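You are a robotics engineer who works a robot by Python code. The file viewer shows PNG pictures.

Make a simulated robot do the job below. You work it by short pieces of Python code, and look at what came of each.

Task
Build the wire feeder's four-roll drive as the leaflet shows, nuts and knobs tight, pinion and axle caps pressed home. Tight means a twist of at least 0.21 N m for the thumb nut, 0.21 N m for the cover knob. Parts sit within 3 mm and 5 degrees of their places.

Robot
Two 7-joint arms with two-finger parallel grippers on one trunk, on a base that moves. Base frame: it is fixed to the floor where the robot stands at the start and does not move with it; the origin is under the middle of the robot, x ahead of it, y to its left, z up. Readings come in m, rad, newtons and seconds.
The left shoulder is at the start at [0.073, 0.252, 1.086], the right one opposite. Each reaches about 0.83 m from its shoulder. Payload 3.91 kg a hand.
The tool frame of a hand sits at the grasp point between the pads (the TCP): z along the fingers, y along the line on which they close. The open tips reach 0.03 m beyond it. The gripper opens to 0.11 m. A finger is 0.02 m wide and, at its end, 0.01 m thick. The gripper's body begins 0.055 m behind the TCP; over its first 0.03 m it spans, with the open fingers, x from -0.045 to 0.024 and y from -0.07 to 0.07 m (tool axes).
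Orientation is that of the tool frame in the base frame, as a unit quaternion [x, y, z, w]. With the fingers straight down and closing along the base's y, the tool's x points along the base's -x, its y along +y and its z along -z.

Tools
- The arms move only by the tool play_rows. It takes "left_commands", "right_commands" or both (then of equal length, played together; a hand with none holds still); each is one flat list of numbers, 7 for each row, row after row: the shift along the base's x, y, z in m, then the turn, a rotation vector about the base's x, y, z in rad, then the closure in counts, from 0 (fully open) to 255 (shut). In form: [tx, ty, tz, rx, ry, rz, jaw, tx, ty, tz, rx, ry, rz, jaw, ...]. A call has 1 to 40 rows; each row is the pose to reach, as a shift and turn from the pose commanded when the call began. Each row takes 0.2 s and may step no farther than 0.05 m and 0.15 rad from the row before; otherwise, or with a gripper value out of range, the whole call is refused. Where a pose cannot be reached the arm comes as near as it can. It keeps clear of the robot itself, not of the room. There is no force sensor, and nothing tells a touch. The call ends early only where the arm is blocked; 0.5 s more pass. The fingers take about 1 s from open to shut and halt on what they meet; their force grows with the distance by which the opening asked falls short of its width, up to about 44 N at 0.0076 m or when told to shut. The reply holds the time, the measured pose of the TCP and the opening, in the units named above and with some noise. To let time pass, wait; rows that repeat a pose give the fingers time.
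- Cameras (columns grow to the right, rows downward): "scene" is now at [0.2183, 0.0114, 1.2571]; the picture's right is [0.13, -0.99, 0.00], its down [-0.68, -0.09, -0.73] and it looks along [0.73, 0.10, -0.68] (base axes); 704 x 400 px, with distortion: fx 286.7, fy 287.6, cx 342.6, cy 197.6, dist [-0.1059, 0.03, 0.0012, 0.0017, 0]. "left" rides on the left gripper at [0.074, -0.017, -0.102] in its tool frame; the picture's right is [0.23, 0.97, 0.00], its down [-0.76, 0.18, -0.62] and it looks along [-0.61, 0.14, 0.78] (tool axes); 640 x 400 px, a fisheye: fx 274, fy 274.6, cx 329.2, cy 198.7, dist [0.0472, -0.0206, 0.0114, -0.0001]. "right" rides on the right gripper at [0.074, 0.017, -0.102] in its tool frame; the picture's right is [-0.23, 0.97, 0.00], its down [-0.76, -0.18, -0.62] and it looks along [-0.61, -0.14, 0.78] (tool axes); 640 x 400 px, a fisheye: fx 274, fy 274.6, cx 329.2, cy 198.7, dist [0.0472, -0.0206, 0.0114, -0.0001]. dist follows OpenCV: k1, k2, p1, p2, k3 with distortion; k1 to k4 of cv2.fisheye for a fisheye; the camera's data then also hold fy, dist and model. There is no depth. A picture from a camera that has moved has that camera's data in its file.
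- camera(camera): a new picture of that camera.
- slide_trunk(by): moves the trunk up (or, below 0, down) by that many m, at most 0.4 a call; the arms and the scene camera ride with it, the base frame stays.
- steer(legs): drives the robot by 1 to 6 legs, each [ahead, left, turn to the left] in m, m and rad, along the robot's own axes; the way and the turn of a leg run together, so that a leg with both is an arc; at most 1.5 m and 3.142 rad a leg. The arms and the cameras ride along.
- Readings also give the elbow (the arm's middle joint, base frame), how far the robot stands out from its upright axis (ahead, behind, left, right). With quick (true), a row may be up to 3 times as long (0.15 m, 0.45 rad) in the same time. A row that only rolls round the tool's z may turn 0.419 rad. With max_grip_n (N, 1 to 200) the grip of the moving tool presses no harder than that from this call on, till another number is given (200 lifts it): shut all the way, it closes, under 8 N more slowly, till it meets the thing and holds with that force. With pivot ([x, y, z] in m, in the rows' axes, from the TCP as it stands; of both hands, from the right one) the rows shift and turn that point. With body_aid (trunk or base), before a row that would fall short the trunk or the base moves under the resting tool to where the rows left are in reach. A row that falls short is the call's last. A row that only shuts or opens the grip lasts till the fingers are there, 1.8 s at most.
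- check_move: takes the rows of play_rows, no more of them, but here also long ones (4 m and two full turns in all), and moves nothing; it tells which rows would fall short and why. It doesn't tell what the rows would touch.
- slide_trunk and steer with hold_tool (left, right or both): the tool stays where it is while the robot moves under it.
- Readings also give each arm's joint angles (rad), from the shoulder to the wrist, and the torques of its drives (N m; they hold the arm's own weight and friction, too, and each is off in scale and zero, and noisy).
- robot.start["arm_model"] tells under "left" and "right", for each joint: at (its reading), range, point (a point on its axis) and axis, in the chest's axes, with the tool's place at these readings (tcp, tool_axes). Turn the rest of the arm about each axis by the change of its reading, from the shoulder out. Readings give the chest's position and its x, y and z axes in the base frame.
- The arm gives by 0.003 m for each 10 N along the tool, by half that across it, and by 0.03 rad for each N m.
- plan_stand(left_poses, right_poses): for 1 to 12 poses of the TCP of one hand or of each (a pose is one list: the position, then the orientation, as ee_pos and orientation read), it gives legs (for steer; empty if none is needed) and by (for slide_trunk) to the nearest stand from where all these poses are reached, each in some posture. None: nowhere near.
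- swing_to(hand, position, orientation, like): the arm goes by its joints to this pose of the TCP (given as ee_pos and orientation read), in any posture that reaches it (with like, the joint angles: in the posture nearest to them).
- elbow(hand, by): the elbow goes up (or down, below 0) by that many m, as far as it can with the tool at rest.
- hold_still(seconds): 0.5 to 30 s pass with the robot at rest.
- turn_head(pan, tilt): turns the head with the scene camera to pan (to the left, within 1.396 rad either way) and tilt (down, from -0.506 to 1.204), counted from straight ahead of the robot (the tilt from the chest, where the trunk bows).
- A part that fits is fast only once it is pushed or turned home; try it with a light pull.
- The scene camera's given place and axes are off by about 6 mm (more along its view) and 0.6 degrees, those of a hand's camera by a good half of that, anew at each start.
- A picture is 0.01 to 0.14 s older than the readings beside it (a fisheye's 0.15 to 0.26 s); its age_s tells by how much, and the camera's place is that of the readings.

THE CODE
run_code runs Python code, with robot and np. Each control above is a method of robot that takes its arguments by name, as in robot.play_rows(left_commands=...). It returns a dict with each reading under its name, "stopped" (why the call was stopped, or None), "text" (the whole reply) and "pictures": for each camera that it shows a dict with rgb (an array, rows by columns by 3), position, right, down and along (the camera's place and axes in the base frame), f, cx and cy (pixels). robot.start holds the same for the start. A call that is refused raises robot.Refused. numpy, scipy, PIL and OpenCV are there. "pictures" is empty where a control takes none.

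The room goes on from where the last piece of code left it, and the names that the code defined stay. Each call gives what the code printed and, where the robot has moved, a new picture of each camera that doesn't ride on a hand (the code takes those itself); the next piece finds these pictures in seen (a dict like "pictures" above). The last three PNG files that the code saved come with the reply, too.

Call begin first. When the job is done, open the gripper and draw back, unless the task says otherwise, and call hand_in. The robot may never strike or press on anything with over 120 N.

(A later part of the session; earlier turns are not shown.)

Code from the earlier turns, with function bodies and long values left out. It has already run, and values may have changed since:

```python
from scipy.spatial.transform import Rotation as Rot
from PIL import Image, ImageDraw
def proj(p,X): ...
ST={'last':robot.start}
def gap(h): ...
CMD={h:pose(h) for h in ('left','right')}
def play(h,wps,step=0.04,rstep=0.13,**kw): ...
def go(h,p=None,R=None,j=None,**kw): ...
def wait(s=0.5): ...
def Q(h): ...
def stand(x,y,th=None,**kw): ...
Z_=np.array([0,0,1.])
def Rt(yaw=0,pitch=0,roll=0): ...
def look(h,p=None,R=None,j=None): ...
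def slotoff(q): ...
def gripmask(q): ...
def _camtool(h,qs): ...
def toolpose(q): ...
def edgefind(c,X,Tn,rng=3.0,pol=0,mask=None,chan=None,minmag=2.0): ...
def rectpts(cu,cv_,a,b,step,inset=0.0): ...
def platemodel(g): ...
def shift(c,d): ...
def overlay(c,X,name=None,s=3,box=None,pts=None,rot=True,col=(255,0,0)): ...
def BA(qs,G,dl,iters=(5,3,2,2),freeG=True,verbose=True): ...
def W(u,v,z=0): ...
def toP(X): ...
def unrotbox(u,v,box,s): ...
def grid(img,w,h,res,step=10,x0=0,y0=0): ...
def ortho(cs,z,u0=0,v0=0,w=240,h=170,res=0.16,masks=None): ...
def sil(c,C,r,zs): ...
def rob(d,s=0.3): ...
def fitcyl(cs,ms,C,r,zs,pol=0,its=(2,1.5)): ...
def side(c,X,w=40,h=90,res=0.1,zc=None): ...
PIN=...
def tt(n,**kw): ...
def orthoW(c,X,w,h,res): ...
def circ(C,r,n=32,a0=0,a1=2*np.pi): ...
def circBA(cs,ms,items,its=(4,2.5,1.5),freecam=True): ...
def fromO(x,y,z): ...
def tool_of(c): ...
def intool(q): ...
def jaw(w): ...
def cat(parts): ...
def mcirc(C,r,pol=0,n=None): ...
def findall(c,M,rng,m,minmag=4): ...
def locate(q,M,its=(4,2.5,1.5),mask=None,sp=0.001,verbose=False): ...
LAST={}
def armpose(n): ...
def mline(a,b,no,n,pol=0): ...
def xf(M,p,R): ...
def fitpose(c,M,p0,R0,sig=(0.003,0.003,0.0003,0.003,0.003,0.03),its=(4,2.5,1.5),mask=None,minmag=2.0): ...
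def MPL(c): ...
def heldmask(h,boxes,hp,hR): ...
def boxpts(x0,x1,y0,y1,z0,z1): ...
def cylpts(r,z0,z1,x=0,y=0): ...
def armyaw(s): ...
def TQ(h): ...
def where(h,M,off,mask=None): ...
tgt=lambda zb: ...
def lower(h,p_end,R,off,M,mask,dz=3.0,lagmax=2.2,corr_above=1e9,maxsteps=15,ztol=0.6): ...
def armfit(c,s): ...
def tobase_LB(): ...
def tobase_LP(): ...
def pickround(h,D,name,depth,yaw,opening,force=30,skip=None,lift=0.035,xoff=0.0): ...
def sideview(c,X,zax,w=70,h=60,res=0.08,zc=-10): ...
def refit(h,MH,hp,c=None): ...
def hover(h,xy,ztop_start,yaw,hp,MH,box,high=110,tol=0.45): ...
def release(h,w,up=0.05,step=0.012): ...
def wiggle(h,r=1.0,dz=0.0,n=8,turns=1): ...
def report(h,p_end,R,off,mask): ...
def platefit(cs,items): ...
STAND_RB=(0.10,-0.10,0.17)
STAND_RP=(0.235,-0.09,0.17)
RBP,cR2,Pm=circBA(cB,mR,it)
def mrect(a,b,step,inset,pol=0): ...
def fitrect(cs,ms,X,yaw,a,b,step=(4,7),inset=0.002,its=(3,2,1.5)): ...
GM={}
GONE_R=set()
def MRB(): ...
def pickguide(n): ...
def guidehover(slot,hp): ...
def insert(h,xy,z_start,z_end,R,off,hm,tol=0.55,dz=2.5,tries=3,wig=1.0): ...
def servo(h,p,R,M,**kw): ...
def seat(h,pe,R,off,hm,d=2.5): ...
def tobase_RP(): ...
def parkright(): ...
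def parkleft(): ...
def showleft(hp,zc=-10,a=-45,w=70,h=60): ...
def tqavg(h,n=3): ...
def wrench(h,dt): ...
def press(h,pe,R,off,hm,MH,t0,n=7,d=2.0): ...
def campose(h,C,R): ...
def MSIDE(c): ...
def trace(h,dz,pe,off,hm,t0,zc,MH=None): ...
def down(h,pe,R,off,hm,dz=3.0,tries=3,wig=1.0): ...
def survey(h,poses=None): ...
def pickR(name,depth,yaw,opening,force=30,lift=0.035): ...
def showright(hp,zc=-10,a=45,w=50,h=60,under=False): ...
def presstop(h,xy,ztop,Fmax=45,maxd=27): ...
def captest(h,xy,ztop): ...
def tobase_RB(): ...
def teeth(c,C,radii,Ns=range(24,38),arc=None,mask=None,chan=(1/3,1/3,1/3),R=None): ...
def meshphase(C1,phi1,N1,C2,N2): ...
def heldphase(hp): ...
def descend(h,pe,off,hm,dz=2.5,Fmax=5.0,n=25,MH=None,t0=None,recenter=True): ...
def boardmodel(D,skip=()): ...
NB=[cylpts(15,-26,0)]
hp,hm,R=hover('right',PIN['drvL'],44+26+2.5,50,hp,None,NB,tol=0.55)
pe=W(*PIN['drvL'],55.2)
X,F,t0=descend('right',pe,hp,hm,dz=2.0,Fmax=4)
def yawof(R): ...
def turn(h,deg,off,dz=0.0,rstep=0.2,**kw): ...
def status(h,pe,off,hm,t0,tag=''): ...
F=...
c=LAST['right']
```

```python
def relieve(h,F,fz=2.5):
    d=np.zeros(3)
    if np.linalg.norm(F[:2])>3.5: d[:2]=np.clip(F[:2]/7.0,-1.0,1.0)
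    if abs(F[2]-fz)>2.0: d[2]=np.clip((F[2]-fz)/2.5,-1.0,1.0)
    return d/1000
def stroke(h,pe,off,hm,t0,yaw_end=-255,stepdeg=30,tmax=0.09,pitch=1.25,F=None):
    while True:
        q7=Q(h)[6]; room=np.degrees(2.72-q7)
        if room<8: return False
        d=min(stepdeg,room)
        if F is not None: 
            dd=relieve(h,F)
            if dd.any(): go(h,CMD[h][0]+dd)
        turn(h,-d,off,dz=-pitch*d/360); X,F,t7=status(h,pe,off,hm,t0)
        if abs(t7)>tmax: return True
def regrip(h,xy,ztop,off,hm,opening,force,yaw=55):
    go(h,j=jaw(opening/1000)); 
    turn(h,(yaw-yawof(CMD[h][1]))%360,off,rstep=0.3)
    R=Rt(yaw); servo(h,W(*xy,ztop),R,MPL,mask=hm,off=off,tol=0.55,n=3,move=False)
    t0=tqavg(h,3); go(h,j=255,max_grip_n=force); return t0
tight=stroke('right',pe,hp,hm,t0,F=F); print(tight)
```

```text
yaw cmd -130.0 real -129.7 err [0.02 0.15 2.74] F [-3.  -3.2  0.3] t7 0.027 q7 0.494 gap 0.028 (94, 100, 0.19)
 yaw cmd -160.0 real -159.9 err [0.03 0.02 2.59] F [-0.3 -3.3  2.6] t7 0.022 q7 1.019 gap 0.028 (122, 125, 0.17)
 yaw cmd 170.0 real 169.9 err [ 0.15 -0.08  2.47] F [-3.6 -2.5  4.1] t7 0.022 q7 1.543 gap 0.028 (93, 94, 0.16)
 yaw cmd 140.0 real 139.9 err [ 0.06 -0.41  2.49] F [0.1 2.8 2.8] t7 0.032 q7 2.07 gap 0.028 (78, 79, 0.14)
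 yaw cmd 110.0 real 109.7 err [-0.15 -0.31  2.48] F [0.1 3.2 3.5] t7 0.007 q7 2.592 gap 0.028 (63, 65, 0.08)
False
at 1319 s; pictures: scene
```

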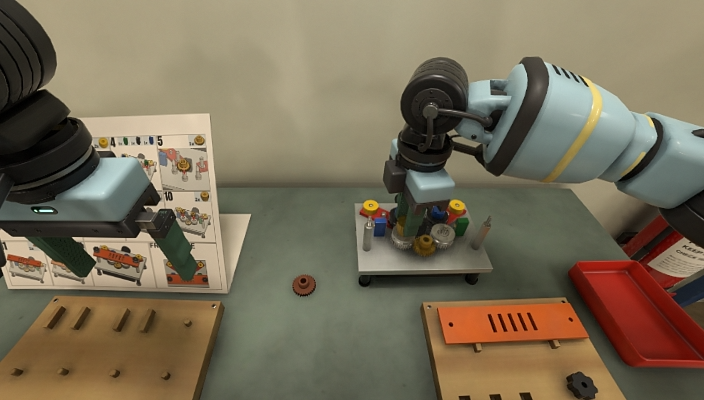

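```python
off=np.array([0,0.0004,0.0199]); zt=55.2+2.45
for k in range(3):
    t0=regrip('right',PIN['drvL'],zt,off,hm,38,15)
    X,F,t7=status('right',pe,off,hm,t0,'grip')
    tight=stroke('right',pe,off,hm,t0,F=F,stepdeg=38 if k<1 else 25)
    if tight: break
    zt-=1.05
print(tight)
```

```text
servo [0.54 1.57 2.79] [-0.2  -0.07 -0.09] (68, 71, 0.14)
 servo [ 0.28  0.57 -1.05] [-0.27 -0.11 -0.07] (67, 72, 0.14)
 servo [0.28 0.36 0.13] [-0.18 -0.02  0.03] (73, 76, 0.11)
grip yaw cmd 55.0 real 55.0 err [-0.48 -0.18  2.35] F [0.1 0.1 0.1] t7 0.007 q7 -2.735 gap 0.0284 (74, 76, 0.12)
 yaw cmd 17.0 real 16.5 err [-0.36  0.03  2.22] F [ 0.1 -2.9  2.5] t7 0.022 q7 -2.063 gap 0.0284 (73, 75, 0.1)
 yaw cmd -21.0 real -21.3 err [-0.8   0.27  1.84] F [ 0.1 -2.7  2.6] t7 -0.013 q7 -1.398 gap 0.0281 (110, 117, 0.14)
 yaw cmd -59.0 real -59.2 err [-0.79  1.2   1.72] F [ 0.1 -0.3  2.4] t7 0.022 q7 -0.737 gap 0.0281 (79, 84, 0.17)
 yaw cmd -97.0 real -97.2 err [0.24 1.3  1.74] F [ 0.6 -3.4  2.9] t7 0.037 q7 -0.073 gap 0.0281 (81, 84, 0.16)
 yaw cmd -135.0 real -135.3 err [0.77 0.9  1.52] F [-0.1 -3.8  4.5] t7 0.032 q7 0.59 gap 0.0281 (94, 103, 0.19)
 yaw cmd -173.0 real -173.4 err [1.21 0.07 1.48] F [ 2.2 -0.2  0.2] t7 0.012 q7 1.255 gap 0.0281 (96, 102, 0.13)
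 yaw cmd 149.0 real 148.6 err [ 0.91 -1.04  1.35] F [ 2.1 -2.8  2.3] t7 0.022 q7 1.922 gap 0.0281 (77, 82, 0.16)
 yaw cmd 111.0 real 110.8 err [ 0.18 -1.35  1.28] F [-3.5 -4.3 -0. ] t7 0.022 q7 2.578 gap 0.0281 (65, 68, 0.1)
 yaw cmd 102.9 real 102.7 err [-0.03 -1.24  1.2 ] F [-0.8 -1.4  3.7] t7 0.027 q7 2.719 gap 0.0281 (64, 66, 0.08)
 servo [1.02 0.39 2.1 ] [-0.07  0.09  0.07] (66, 70, 0.1)
 servo [-0.84  0.11 -1.02] [-0.07  0.05  0.1 ] (72, 75, 0.13)
 servo [ 0.88 -0.01  0.59] [0.01 0.13 0.18] (69, 72, 0.13)
 servo [-0.16  0.06  0.52] [-0.09  0.13  0.11] (72, 76, 0.14)
grip yaw cmd 55.0 real 54.9 err [-0.11  0.1   0.83] F [0.8 4.1 0.1] t7 0.002 q7 -2.731 gap 0.0287 (74, 77, 0.15)
 yaw cmd 30.0 real 29.9 err [0.04 0.15 0.74] F [-0.   3.2  0.3] t7 0.017 q7 -2.295 gap 0.0287 (83, 85, 0.1)
 yaw cmd 5.0 real 4.9 err [0.09 0.19 0.59] F [ 0.2 -0.3  4.4] t7 0.007 q7 -1.861 gap 0.0287 (64, 66, 0.12)
 yaw cmd -20.0 real -20.2 err [-0.03  0.07  0.3 ] F [ 1.4 -3.3  2. ] t7 0.022 q7 -1.417 gap 0.0289 (78, 84, 0.15)
 yaw cmd -45.0 real -45.1 err [-0.04  0.02  0.22] F [ 0.1 -0.6  2.6] t7 0.002 q7 -0.981 gap 0.0289 (87, 92, 0.13)
 yaw cmd -70.0 real -70.1 err [-0.23  0.33  0.16] F [-2.5 -4.3  7.1] t7 0.007 q7 -0.55 gap 0.0288 (85, 88, 0.18)
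 yaw cmd -95.0 real -95.2 err [-0.01  0.11  0.12] F [-0.5 -3.1  3.3] t7 0.002 q7 -0.108 gap 0.0288 (80, 82, 0.16)
 yaw cmd -120.0 real -120.0 err [-0.01  0.12 -0.08] F [-0.2 -3.2  3.3] t7 0.002 q7 0.325 gap 0.0288 (95, 102, 0.19)
 yaw cmd -145.0 real -145.0 err [ 0.08  0.22 -0.36] F [-0.3 -3.4  2.5] t7 -0.018 q7 0.759 gap 0.0288 (99, 104, 0.2)
 yaw cmd -170.0 real -170.3 err [ 0.24 -0.08 -0.46] F [-2.7 -3.8  2.6] t7 0.007 q7 1.201 gap 0.0288 (105, 110, 0.11)
 yaw cmd 165.0 real 164.9 err [ 0.32 -0.25 -0.65] F [-4.1  0.6 -0.3] t7 0.012 q7 1.63 gap 0.0288 (97, 101, 0.17)
 yaw cmd 140.0 real 139.8 err [ 0.12 -0.63 -0.71] F [-1.5  2.1  2.6] t7 0.017 q7 2.072 gap 0.0287 (76, 78, 0.16)
 yaw cmd 115.0 real 114.8 err [-0.02 -0.62 -0.81] F [-0.8  2.   2.6] t7 0.012 q7 2.508 gap 0.0287 (68, 71, 0.12)
 yaw cmd 102.9 real 102.6 err [-0.24 -0.39 -0.87] F [-0.8  0.2  2.8] t7 0.012 q7 2.721 gap 0.0287 (65, 65, 0.09)
 servo [0.51 2.71 3.07] [-0.16  0.1   0.03] (74, 75, 0.11)
 servo [1.14 0.02 0.62] [-0.11  0.11  0.11] (72, 73, 0.11)
 servo [-0.85 -0.17 -0.47] [-0.13  0.09  0.06] (73, 77, 0.13)
 servo [ 0.24 -0.13 -1.5 ] [-0.11  0.11  0.08] (74, 76, 0.14)
grip yaw cmd 55.0 real 54.9 err [-0.14  0.09  1.79] F [0.3 0.  0. ] t7 0.002 q7 -2.73 gap 0.0287 (73, 77, 0.16)
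 yaw cmd 30.0 real 30.0 err [-0.04  0.28  1.32] F [ 0.2 -2.7  3.7] t7 0.027 q7 -2.295 gap 0.0287 (81, 84, 0.12)
 yaw cmd 5.0 real 5.2 err [0.12 0.26 1.11] F [ 1.5 -5.4  3.6] t7 0.022 q7 -1.859 gap 0.0287 (66, 68, 0.11)
 yaw cmd -20.0 real -20.0 err [0.03 0.07 0.46] F [-0.6 -3.2  3.2] t7 0.017 q7 -1.422 gap 0.0287 (71, 84, 0.18)
 yaw cmd -45.0 real -44.9 err [-0.02 -0.12  0.45] F [-0.4 -3.3  2.5] t7 0.012 q7 -0.986 gap 0.0287 (78, 92, 0.17)
 yaw cmd -70.0 real -70.1 err [-0.38  0.18  0.61] F [-0.8 -1.7  4.2] t7 0.032 q7 -0.548 gap 0.0287 (74, 88, 0.23)
 yaw cmd -95.0 real -95.0 err [0.01 0.4  0.68] F [-0.4 -3.   2.5] t7 0.062 q7 -0.108 gap 0.0287 (69, 82, 0.21)
 yaw cmd -120.0 real -120.0 err [ 0.11  0.63 -0.51] F [-0.2 -0.2  2.6] t7 0.017 q7 0.326 gap 0.028 (96, 102, 0.22)
 yaw cmd -145.0 real -144.9 err [ 0.4   0.4  -0.69] F [-0.  -0.1  2.6] t7 0.092 q7 0.763 gap 0.0279 (97, 105, 0.24)
True
at 1419 s; pictures: scene
```

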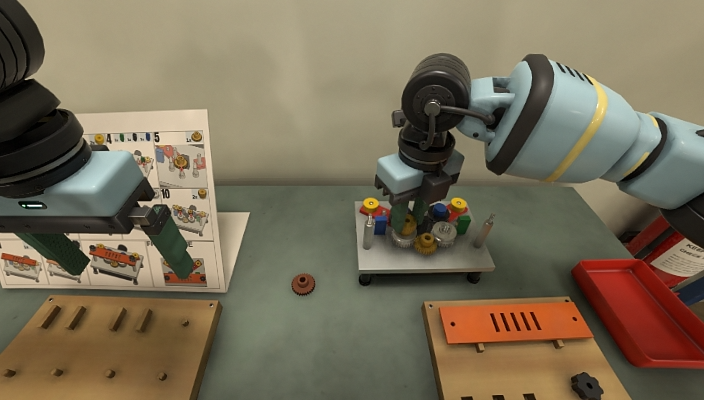

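```python
q=look('right'); 
from PIL import Image
Image.fromarray(q['rgb']).resize((1280,800),Image.LANCZOS).save('now.png')
X,F,t7=status('right',pe,off,hm,t0)
print(pe,off,hp)
```

```text
 yaw cmd -145.0 real -145.0 err [ 0.41  0.38 -0.7 ] F [-0.4 -0.3  2.6] t7 0.047 q7 0.763 gap 0.0279 (93, 104, 0.22)
[ 0.7614 -0.1105  0.9549] [0.     0.0004 0.0199] [0.     0.0004 0.0199]
at 1421 s; pictures: scene, now.png
```

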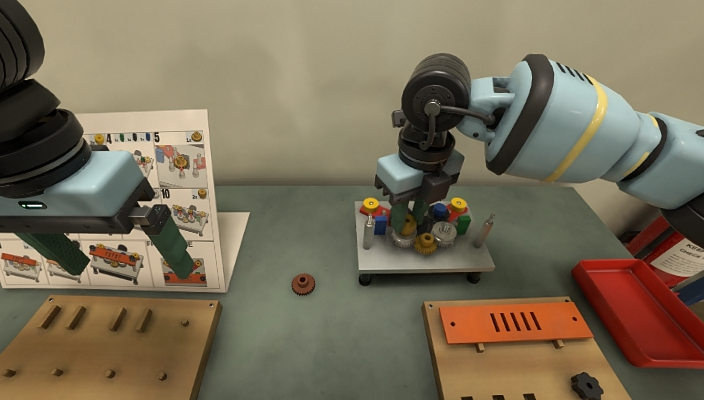

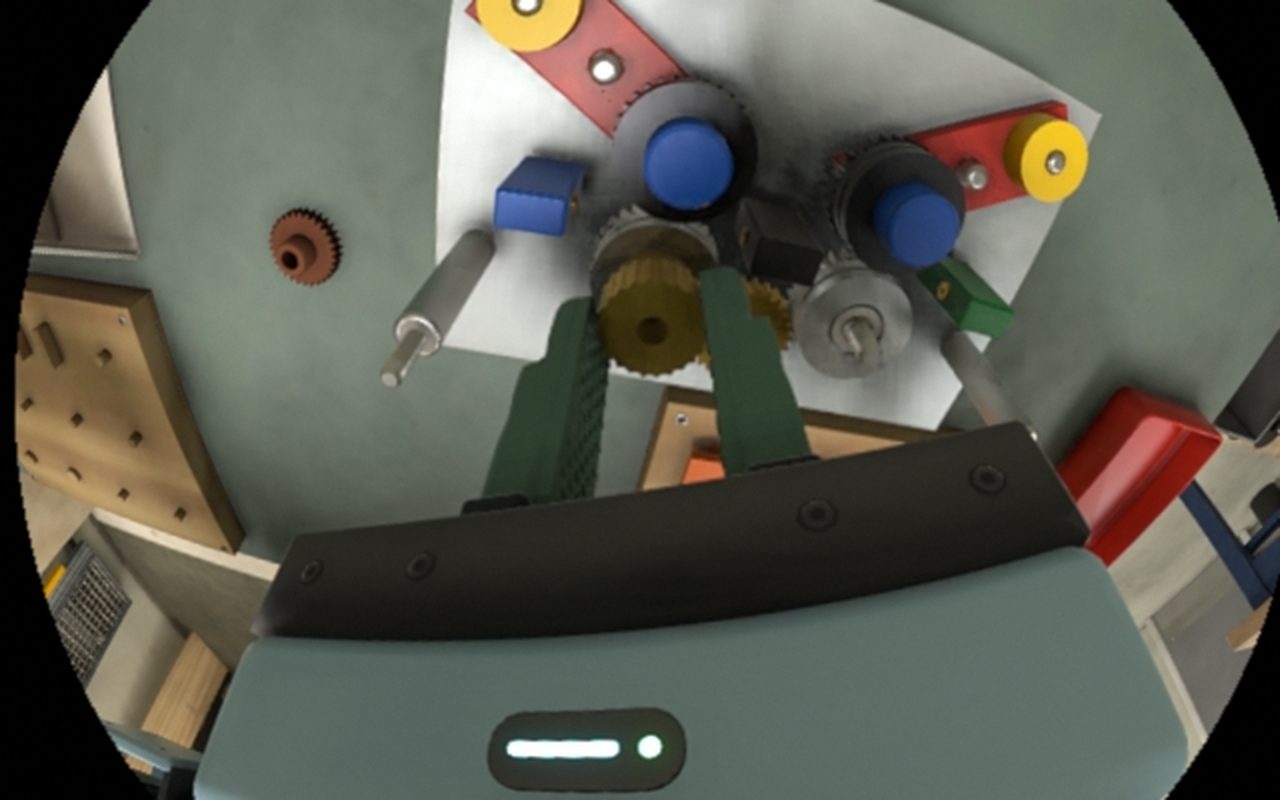

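```python
h='right'
go(h,j=255,max_grip_n=44); wait(0.5)
ims=[]
def crop(c,box=(270,110,390,210),s=4): return overlay(c,None,None,s,box=box,rot=False)
X,F,t7=status(h,pe,off,hm,t0,'full grip'); ims.append(crop(LAST[h]))
for k in range(8):
    turn(h,-4,off); X,F,t7=status(h,pe,off,hm,t0,str(k)); ims.append(crop(LAST[h]))
    if abs(t7)>0.3: break
def grid(ims,name,nc=3):
    H=max(i.shape[0] for i in ims);Wd=max(i.shape[1] for i in ims); nr=(len(ims)+nc-1)//nc
    a=np.zeros((nr*H,nc*Wd,3),np.uint8)
    for k,i in enumerate(ims): a[k//nc*H:k//nc*H+i.shape[0],k%nc*Wd:k%nc*Wd+i.shape[1]]=i
    im=Image.fromarray(a); 
    if max(im.size)>1600: s=1600/max(im.size); im=im.resize((int(im.width*s),int(im.height*s)),Image.LANCZOS)
    im.save(name+'.png')
grid(ims,'tight')
```

```text
full grip yaw cmd -145.0 real -145.1 err [ 0.41  0.4  -0.69] F [-0.8 -0.2 -0.2] t7 -0.008 q7 0.764 gap 0.0275 (94, 105, 0.21)
0 yaw cmd -149.0 real -149.0 err [ 0.49  0.33 -0.63] F [-0.2 -2.8  0.1] t7 0.097 q7 0.834 gap 0.0275 (94, 105, 0.19)
1 yaw cmd -153.0 real -153.1 err [ 0.54  0.23 -0.62] F [-0.4 -3.3 -0. ] t7 0.097 q7 0.906 gap 0.0275 (93, 106, 0.2)
2 yaw cmd -157.0 real -156.6 err [ 0.6   0.11 -0.67] F [-0.4 -3.4  0.1] t7 0.142 q7 0.97 gap 0.0275 (107, 116, 0.2)
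3 yaw cmd -161.0 real -160.8 err [ 0.56  0.07 -0.72] F [-0.4 -3.5  0. ] t7 0.112 q7 1.04 gap 0.0275 (112, 122, 0.21)
4 yaw cmd -165.0 real -164.8 err [ 0.55  0.04 -0.76] F [-0.9 -4.   0.1] t7 0.092 q7 1.11 gap 0.0275 (116, 124, 0.18)
5 yaw cmd -169.0 real -168.7 err [ 0.61 -0.13 -0.68] F [-3.6 -2.4 -0.2] t7 0.112 q7 1.175 gap 0.0275 (107, 112, 0.22)
6 yaw cmd -173.0 real -172.8 err [ 0.67 -0.23 -0.63] F [-3.2 -1.6 -0.1] t7 0.112 q7 1.248 gap 0.0275 (99, 106, 0.18)
7 yaw cmd -177.0 real -176.7 err [ 0.7  -0.32 -0.62] F [-3.1 -3.8  0. ] t7 0.112 q7 1.314 gap 0.0275 (100, 107, 0.18)
at 1435 s; pictures: scene, tight.png
```

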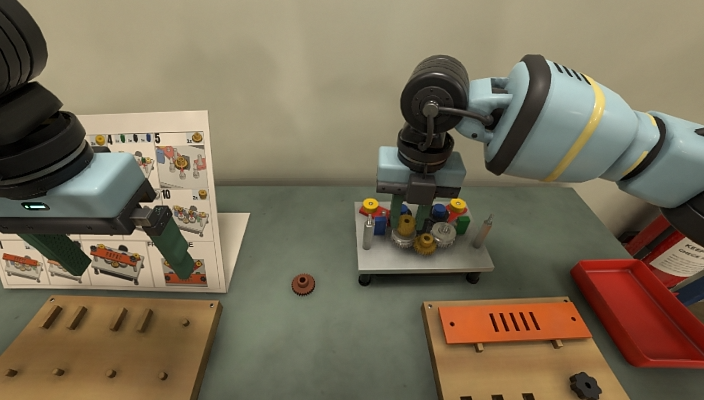

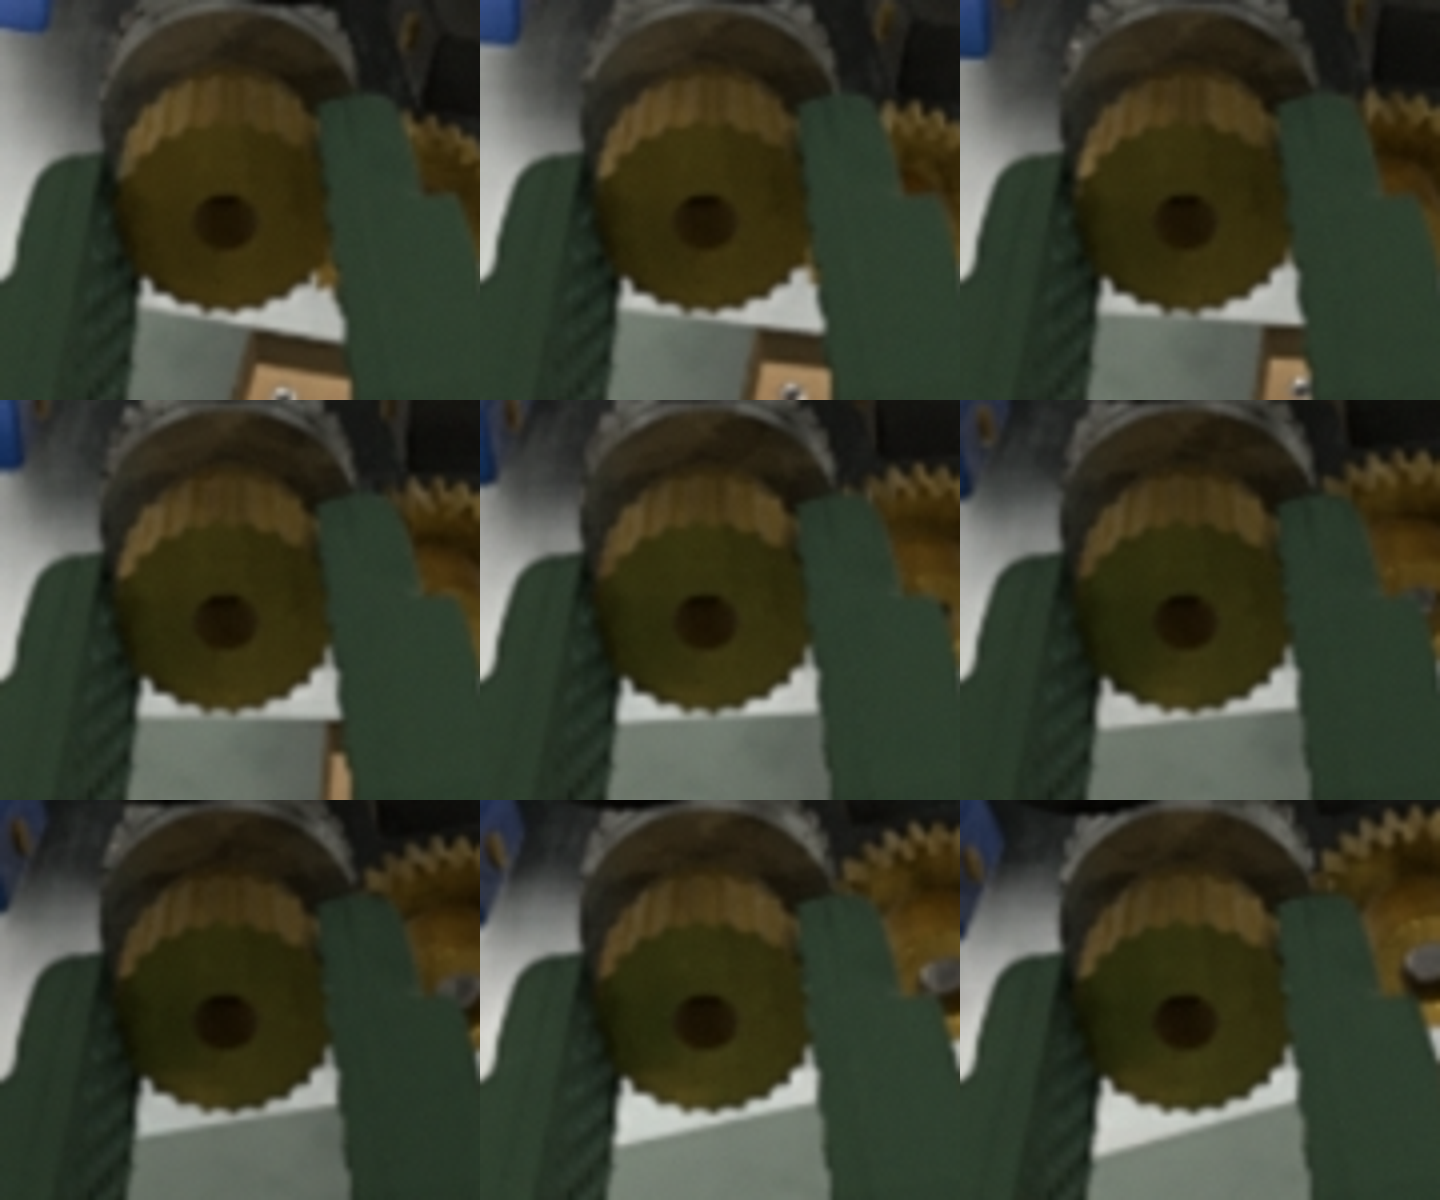

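```python
ims=[]
for k in range(9):
    dd=relieve(h,F,fz=1.0)
    if dd.any(): go(h,CMD[h][0]+dd)
    turn(h,-8,off); X,F,t7=status(h,pe,off,hm,t0,str(k)); ims.append(crop(LAST[h])); print('   shift',(LAST[h]['shift'][:3]*1000).round(1),np.degrees(LAST[h]['shift'][3:]).round(2))
    if abs(t7)>0.3 or Q(h)[6]>2.58: break
grid(ims,'tight')
```

```text
0 yaw cmd 175.0 real 175.0 err [ 0.68 -0.37 -0.68] F [-1.1 -0.  -3.1] t7 0.072 q7 1.459 gap 0.0275 (88, 97, 0.16)
   shift [ 0.1 -1.5 -0.4] [ 0.16 -0.09 -0.09]
1 yaw cmd 167.0 real 167.4 err [ 0.62 -0.56 -0.71] F [-0.5 -3.1 -0.6] t7 0.167 q7 1.599 gap 0.0275 (91, 99, 0.2)
   shift [ 0.3 -1.7  0.1] [ 0.18 -0.1   0.09]
2 yaw cmd 159.0 real 159.2 err [ 0.53 -0.72 -0.81] F [-0.9 -3.6 -0.8] t7 0.162 q7 1.738 gap 0.0275 (86, 98, 0.22)
   shift [ 0.7 -2.1  0.4] [ 0.16 -0.04  0.02]
3 yaw cmd 151.0 real 151.4 err [ 0.48 -0.79 -0.76] F [-0.8 -0.1 -0.2] t7 0.172 q7 1.876 gap 0.0275 (79, 90, 0.25)
   shift [-0.3 -0.5  0.3] [ 0.15 -0.03  0.05]
4 yaw cmd 143.0 real 143.3 err [ 0.51 -0.98 -0.52] F [-0.4 -0.4  2.4] t7 0.122 q7 2.014 gap 0.0275 (71, 76, 0.2)
   shift [ 0.7 -1.3 -1.2] [ 0.13 -0.05  0.06]
5 yaw cmd 135.0 real 135.4 err [ 0.16 -0.88 -0.76] F [1.9 0.6 2.4] t7 0.197 q7 2.154 gap 0.0275 (72, 77, 0.2)
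   shift [-0.1 -1.4  0.7] [ 0.05 -0.02  0.08]
6 yaw cmd 127.0 real 127.7 err [-0.03 -0.81 -0.8 ] F [-0.9  2.4  2.4] t7 0.242 q7 2.29 gap 0.0276 (69, 75, 0.15)
   shift [-0.7 -0.9 -1.4] [ 0.03 -0.01  0.09]
7 yaw cmd 119.0 real 119.4 err [-0.05 -0.96 -0.76] F [0.1 3.4 2.7] t7 0.252 q7 2.435 gap 0.0276 (68, 78, 0.14)
   shift [-0.6 -0.3 -0.4] [-0.   -0.01  0.09]
8 yaw cmd 111.0 real 111.7 err [ 0.03 -0.85 -0.69] F [2.  3.7 0.6] t7 0.267 q7 2.571 gap 0.0276 (62, 68, 0.12)
   shift [-0.7 -1.4  0.3] [-0.04  0.01  0.12]
at 1451 s; pictures: scene, tight.png
```

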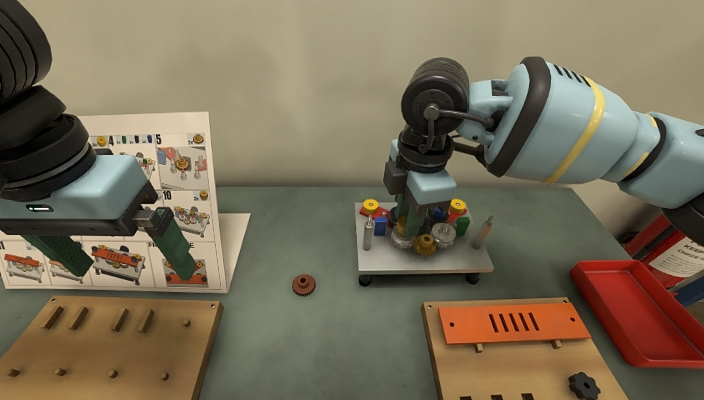

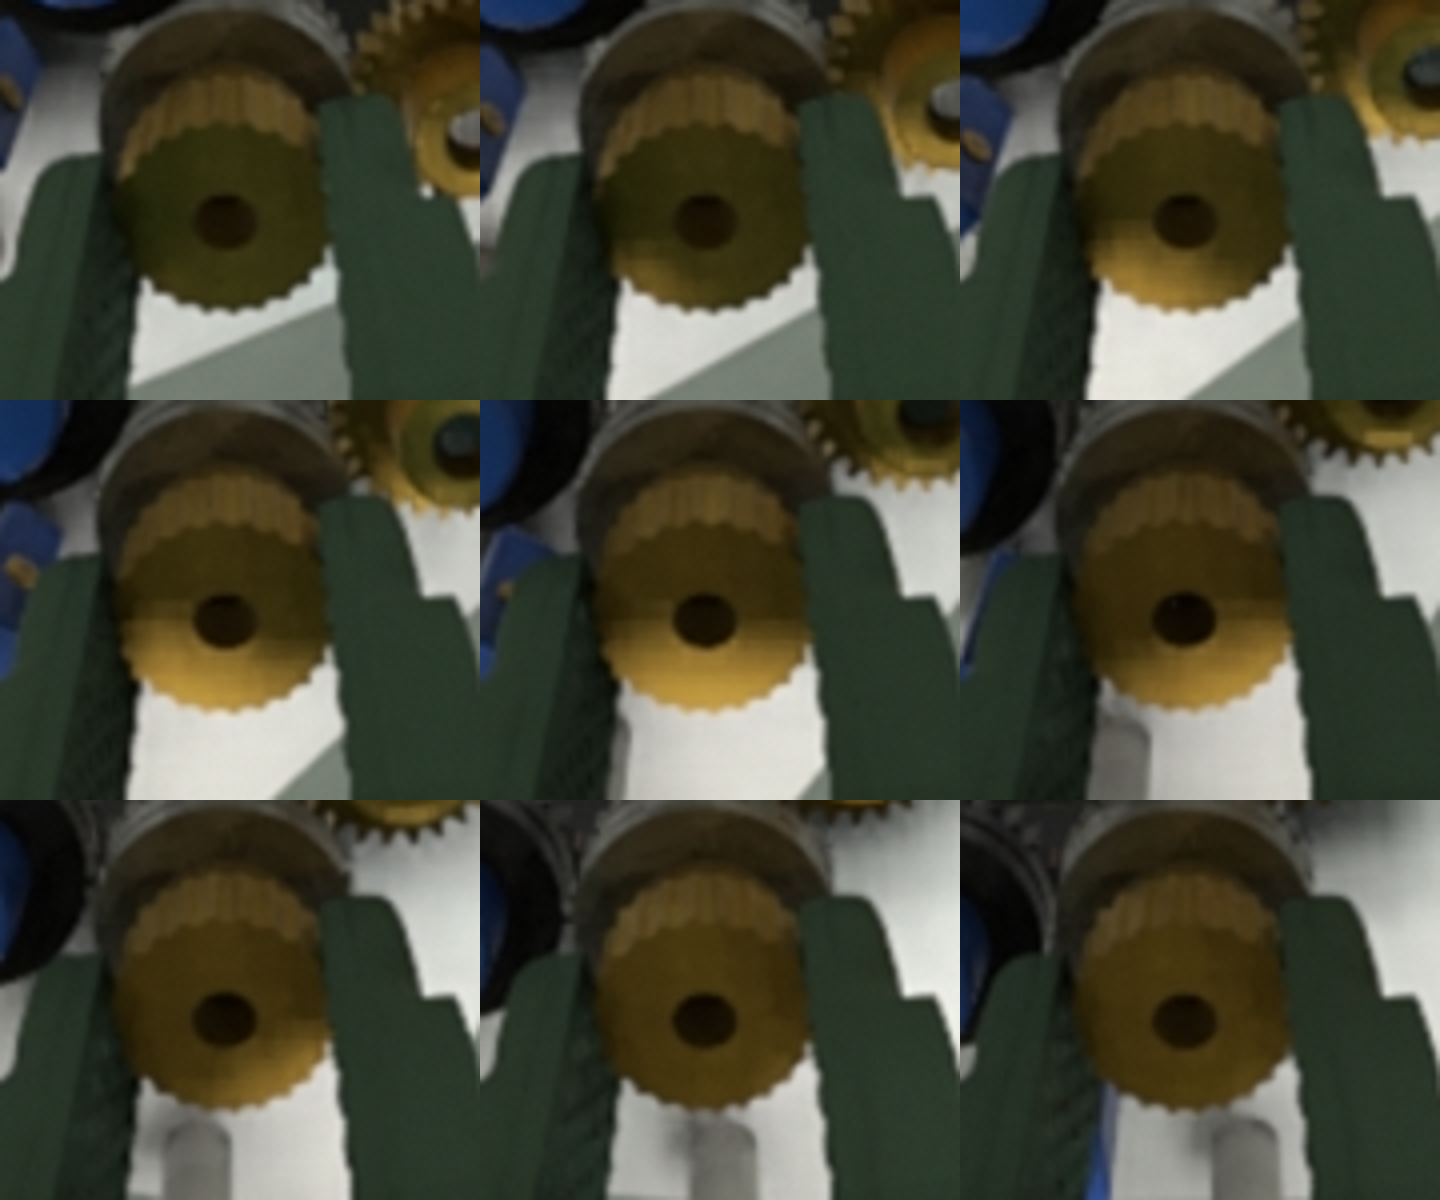

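```python
ta=tqavg(h,4); go(h,j=jaw(0.038)); tb=tqavg(h,4); print('held',ta[6].round(3),'open',tb[6].round(3),'t0',t0[6].round(3))
turn(h,(55-yawof(CMD[h][1]))%360,off,rstep=0.3)
# free-turn friction, clockwise
base7=[]
for k in range(4):
    turn(h,-8,off); base7.append(tqavg(h,3)[6])
print('free cw',np.round(base7,3), yawof(CMD[h][1]))
q=look(h); c=locate(q,MPL,mask=hm,verbose=True)
Image.fromarray(q['rgb']).resize((1280,800),Image.LANCZOS).save('now.png')
print(RBP['nutA'],RBP['nutB'])
```

```text
held 0.05 open -0.103 t0 -0.097
free cw [-0.103 -0.107 -0.107 -0.11 ] 22.99999999999999
fit (76, 79, 0.09) [-0.3 -0.9 -1.3] [ 0.07  0.09 -0.12]
[np.float64(0.5186326176729412), np.float64(-0.3633210967291801), np.float64(0.8900046586710735), [np.float64(0.00401406996162141), np.float64(0.014478720994238123)], [1, 0]] [np.float64(0.4915849237358655), np.float64(-0.3001646082816953), np.float64(0.8901356845352941), [np.float64(0.003947176770959993), np.float64(0.014581982875506322)], [1, 0]]
at 1469 s; pictures: scene, now.png
```

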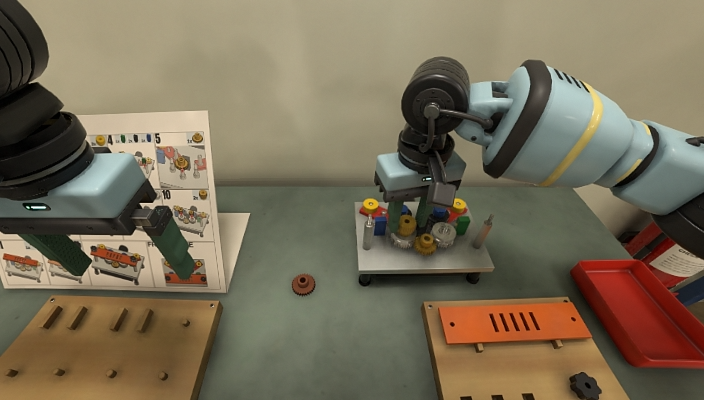

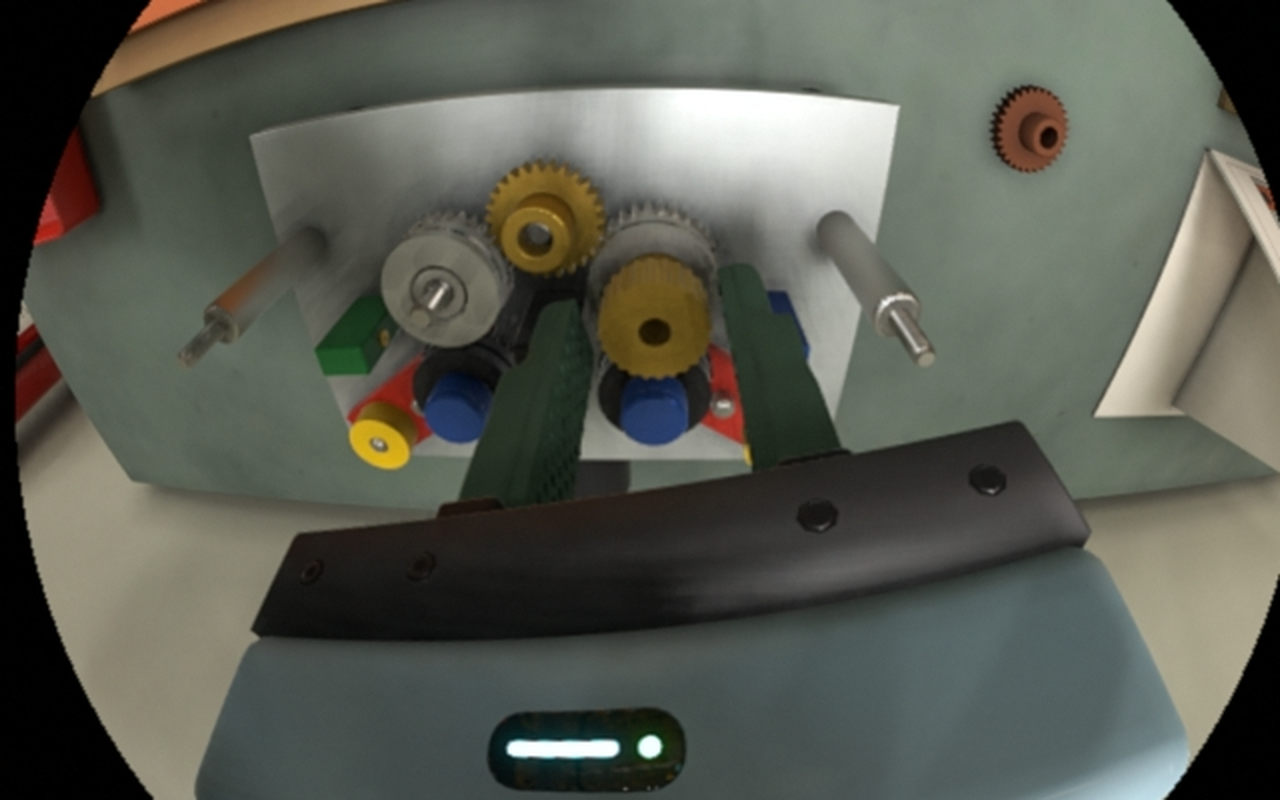

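```python
servo(h,pe,CMD[h][1],MPL,mask=hm,off=off,tol=0.55,n=3,move=False)
t0=tqavg(h,3); go(h,j=255,max_grip_n=44)
X,F,t7=status(h,pe,off,hm,t0,'grip'); ims=[crop(LAST[h])]
for k in range(11):
    dd=relieve(h,F,fz=1.0)
    if dd.any(): go(h,CMD[h][0]+dd)
    turn(h,-7,off); a=(TQ(h)-t0)[6]; X,F,t7=status(h,pe,off,hm,t0,'%d first %.3f'%(k,a)); ims.append(crop(LAST[h]))
    if abs(t7)>0.36: break
grid(ims,'tight',4)
```

```text
servo [0.19 0.61 2.15] [-0.17  0.16 -0.11] (74, 77, 0.1)
 servo [0.31 0.7  0.68] [-0.18  0.17 -0.13] (78, 80, 0.08)
 servo [ 0.46 -0.19 -0.38] [-0.22  0.16 -0.15] (75, 77, 0.1)
grip yaw cmd 23.0 real 23.1 err [-0.34 -0.06  0.3 ] F [ 0.6 -1.4 -0. ] t7 0.017 q7 -2.175 gap 0.0276 (83, 87, 0.1)
0 first 0.577 yaw cmd 16.0 real 16.8 err [-0.    0.19  0.28] F [-0.1 -1.3 -0.1] t7 0.267 q7 -2.056 gap 0.0277 (76, 77, 0.07)
1 first 0.477 yaw cmd 9.0 real 9.5 err [0.22 0.32 0.24] F [ 0.8 -3.   0.2] t7 0.247 q7 -1.932 gap 0.0285 (67, 73, 0.11)
2 first 0.317 yaw cmd 2.0 real 2.2 err [0.25 0.28 0.16] F [ 1.8 -3.5  0. ] t7 0.202 q7 -1.805 gap 0.0282 (63, 67, 0.13)
3 first 0.207 yaw cmd -5.0 real -4.7 err [0.2  0.14 0.12] F [ 0.3 -0.1 -0.1] t7 0.177 q7 -1.688 gap 0.0279 (68, 70, 0.16)
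4 first 0.287 yaw cmd -12.0 real -11.6 err [0.14 0.05 0.1 ] F [-0.8 -1.3 -0.4] t7 0.182 q7 -1.569 gap 0.0276 (72, 83, 0.18)
5 first 0.267 yaw cmd -19.0 real -18.8 err [-0.11  0.07  0.09] F [-1.2 -0.4 -6. ] t7 0.182 q7 -1.442 gap 0.0276 (71, 84, 0.19)
6 first 0.437 yaw cmd -26.0 real -25.3 err [-0.35  0.34  0.04] F [-0.1 -0.3  2.4] t7 0.282 q7 -1.321 gap 0.0283 (73, 96, 0.23)
7 first 0.337 yaw cmd -33.0 real -32.5 err [-0.37  0.12  0.05] F [-3.1 -1.2 -0.4] t7 0.197 q7 -1.201 gap 0.0283 (74, 93, 0.17)
8 first 0.237 yaw cmd -40.0 real -39.6 err [ 0.14 -0.3   0.05] F [0.5 0.1 0. ] t7 0.147 q7 -1.08 gap 0.028 (78, 91, 0.18)
9 first 0.267 yaw cmd -47.0 real -46.5 err [-0.03 -0.08 -0.1 ] F [-1.1 -0.8  2.2] t7 0.187 q7 -0.958 gap 0.0277 (74, 91, 0.2)
10 first 0.597 yaw cmd -54.0 real -53.3 err [ 0.16 -0.23 -0.13] F [-2.3 -1.8  2.6] t7 0.287 q7 -0.836 gap 0.0278 (65, 82, 0.25)
at 1493 s; pictures: scene, tight.png
```

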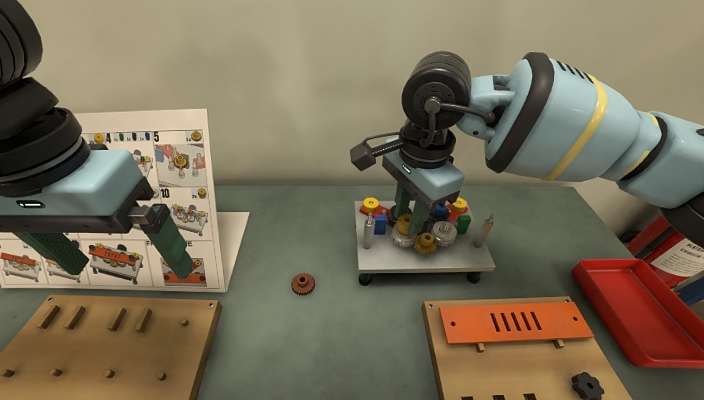

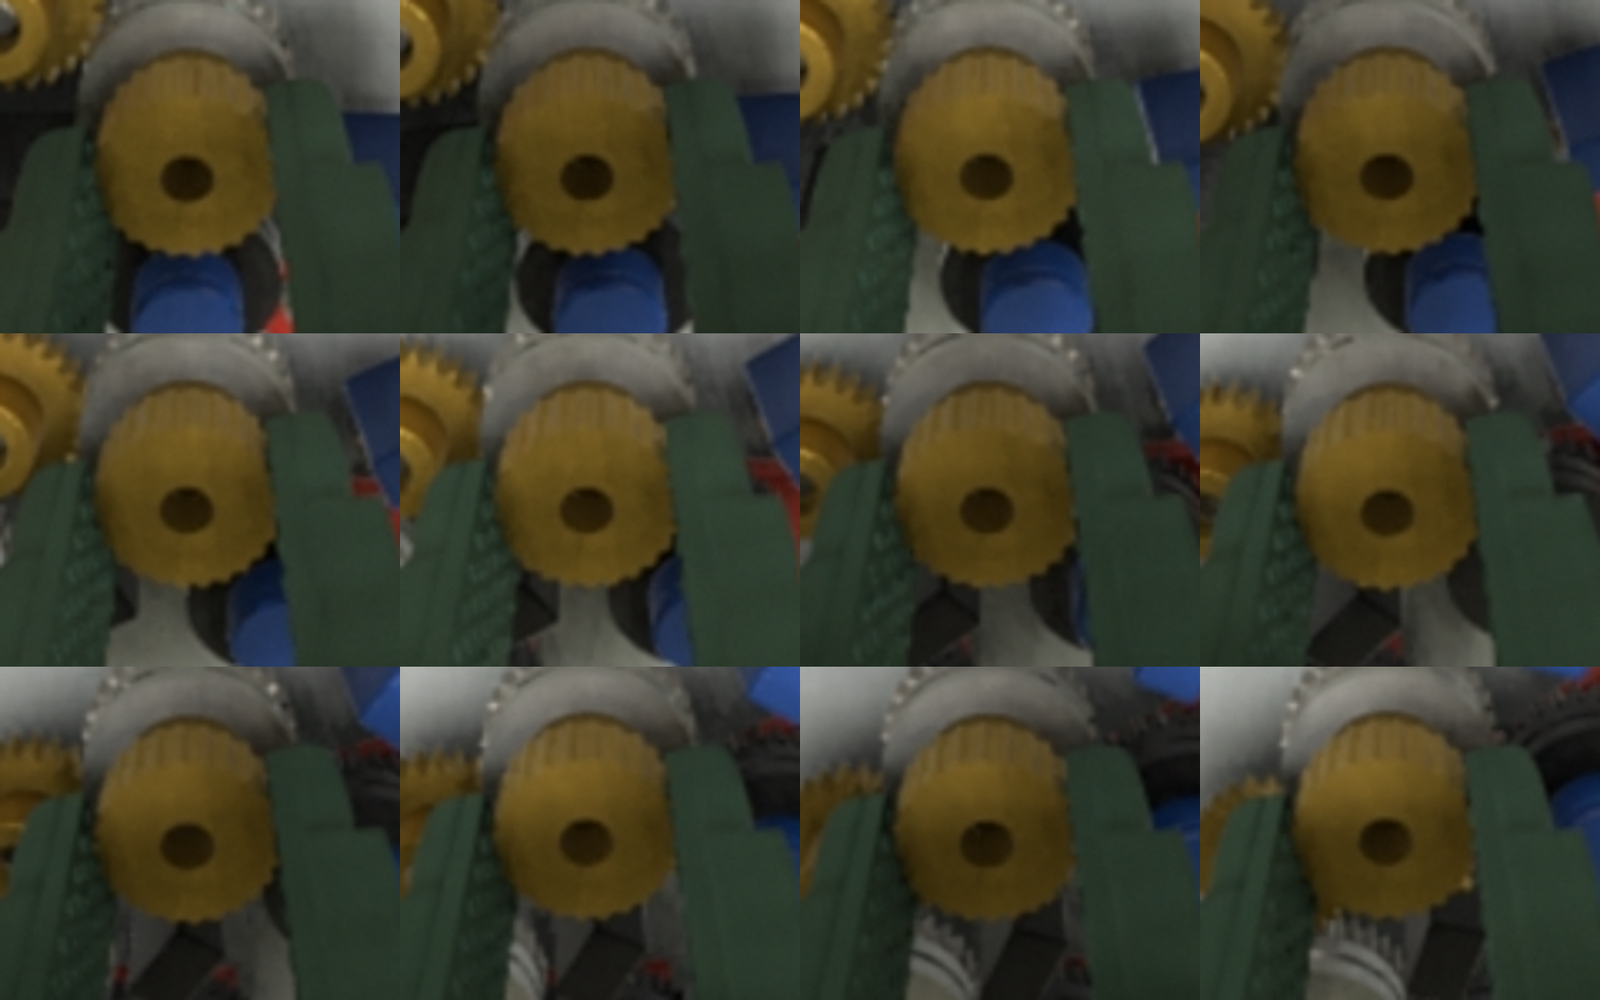

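```python
release(h,38,0.05)
cs=survey(h,[(W(-22,10,135),Rt(20)),(W(-22,50,135),Rt(-60)),(W(-22,20,135),Rt(-150))]) if False else None
print(CMD[h][0],toP(CMD[h][0]))
```

```text
[ 0.7598 -0.1103  1.0242] [-23.9414  34.3767 124.5547]
at 1495 s; pictures: scene
```

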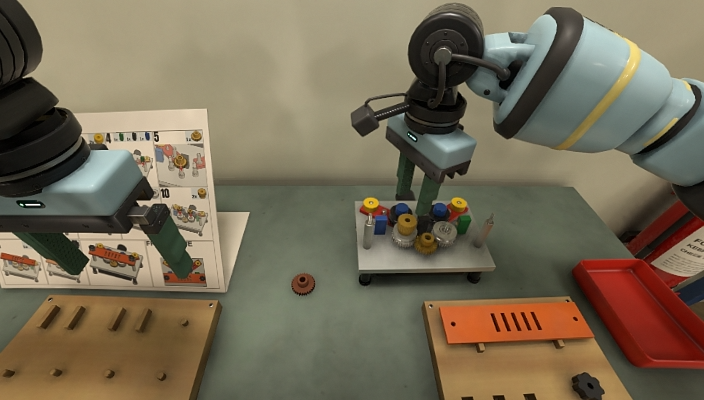

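```python
cs=survey(h,[(W(0,20,135),Rt(-40)),(W(-25,20,130),Rt(10,22)),(W(10,20,135),Rt(50)),(W(20,20,135),Rt(10))])
out,P=platefit(cs,{'nutL':[*PIN['drvL'],55.2,[4.0,14.5],[1,0]]})
Xn=np.vstack([mcirc(W(*PIN['drvL'],z),r/1000,0,40)[0] for z,r in ((55.2,14.5),(55.2,4),(40.2,14.5),(29.3,12))])
def bx(c,X,m=14):
    uv=proj(c,X); a=uv.min(0)-m; b=uv.max(0)+m; ce=(a+b)/2; return (int(ce[0]-50),int(ce[1]-50),int(ce[0]+50),int(ce[1]+50))
grid([overlay(c,Xn,None,6,box=bx(c,Xn)) for c in cs],'nutL',2)
```

```text
fit (112, 116, 0.13) [ 0.7 -0.4 -0. ] [ 0.12 -0.04  0.06]
fit (127, 129, 0.11) [ 0.4  0.  -1.1] [-0.02 -0.01  0.04]
fit (106, 113, 0.1) [-0.8 -0.5 -0.4] [-0.01  0.05 -0.02]
fit (131, 143, 0.17) [-0.  -0.5 -0.8] [ 0.08  0.02 -0.03]
nutL [ 0.7611 -0.1106  0.9539] d [ 8.4 29.3]
    nutL [-22.72  33.85  54.2 ]
at 1503 s; pictures: scene, nutL.png
```

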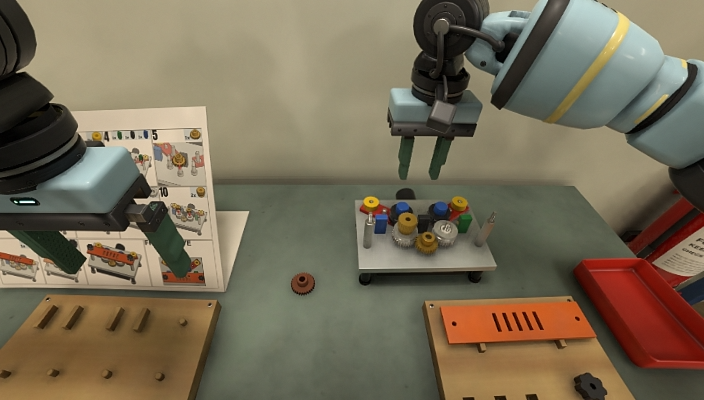

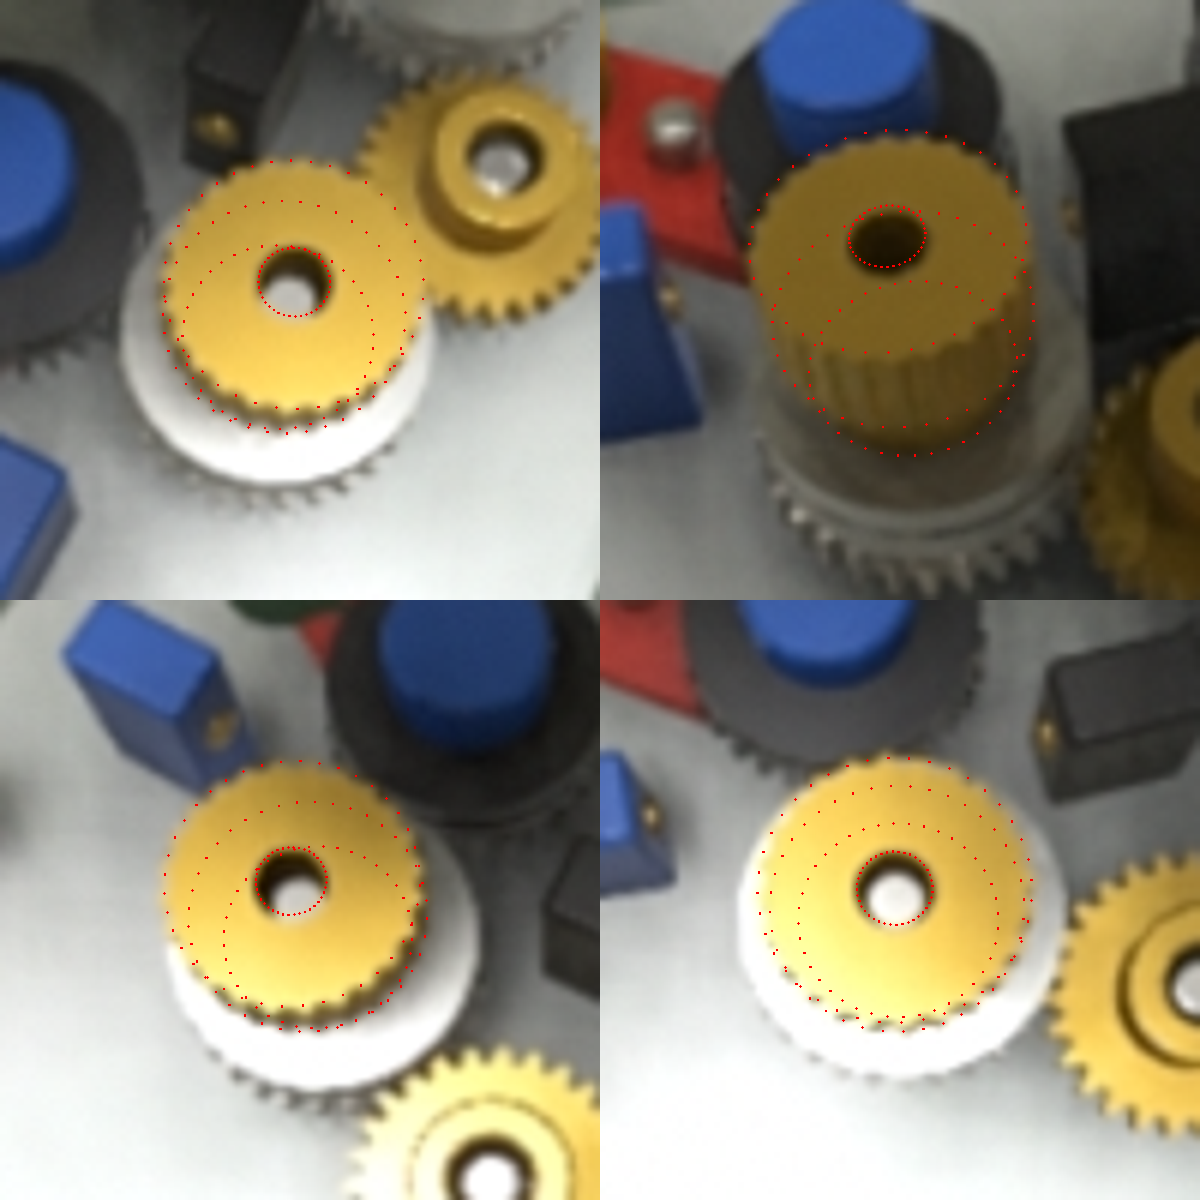

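```python
tobase_RB()
print(GONE_R, [n for n in GM if n not in GONE_R], set(RBP)-GONE_R)
hp,MH=pickR('nutA',10,10,42,30)
```

```text
base [ 0.0949 -0.1015  0.162 ]
{'capA', 'green', 'blue', 'nutB', 'capB', 'black'} ['cover', 'cs0', 'cs1', 'cs2', 'cs3', 'cs4'] {'covR', 'knobA', 'covL', 'knobB', 'nutA'}
 servo [-3.88 -0.86 -1.82] [-0.12 -0.01  0.08] (69, 76, 0.24)
 servo [-0.05 -0.22 -0.  ] [-0.06  0.03  0.14] (73, 79, 0.24)
 servo [ 2.38 -1.35  0.3 ] [-0.06 -0.06  0.15] (52, 59, 0.28)
 servo [-0.52 -0.08  0.17] [-0.05 -0.12  0.14] (50, 60, 0.27)
gap 0.0279
fit (16, 16, 0.2) [ 0.9 -1.4 -0.4] [-0.02 -0.01 -0.02]
top in tool [ 0.294   0.6522 19.977 ]
gap 0.028
  pose fit [ 0.43  0.33 19.8 ] [ 0.   -0.01  0.  ] 47 59 0.28
at 1517 s; pictures: scene, held.png
```

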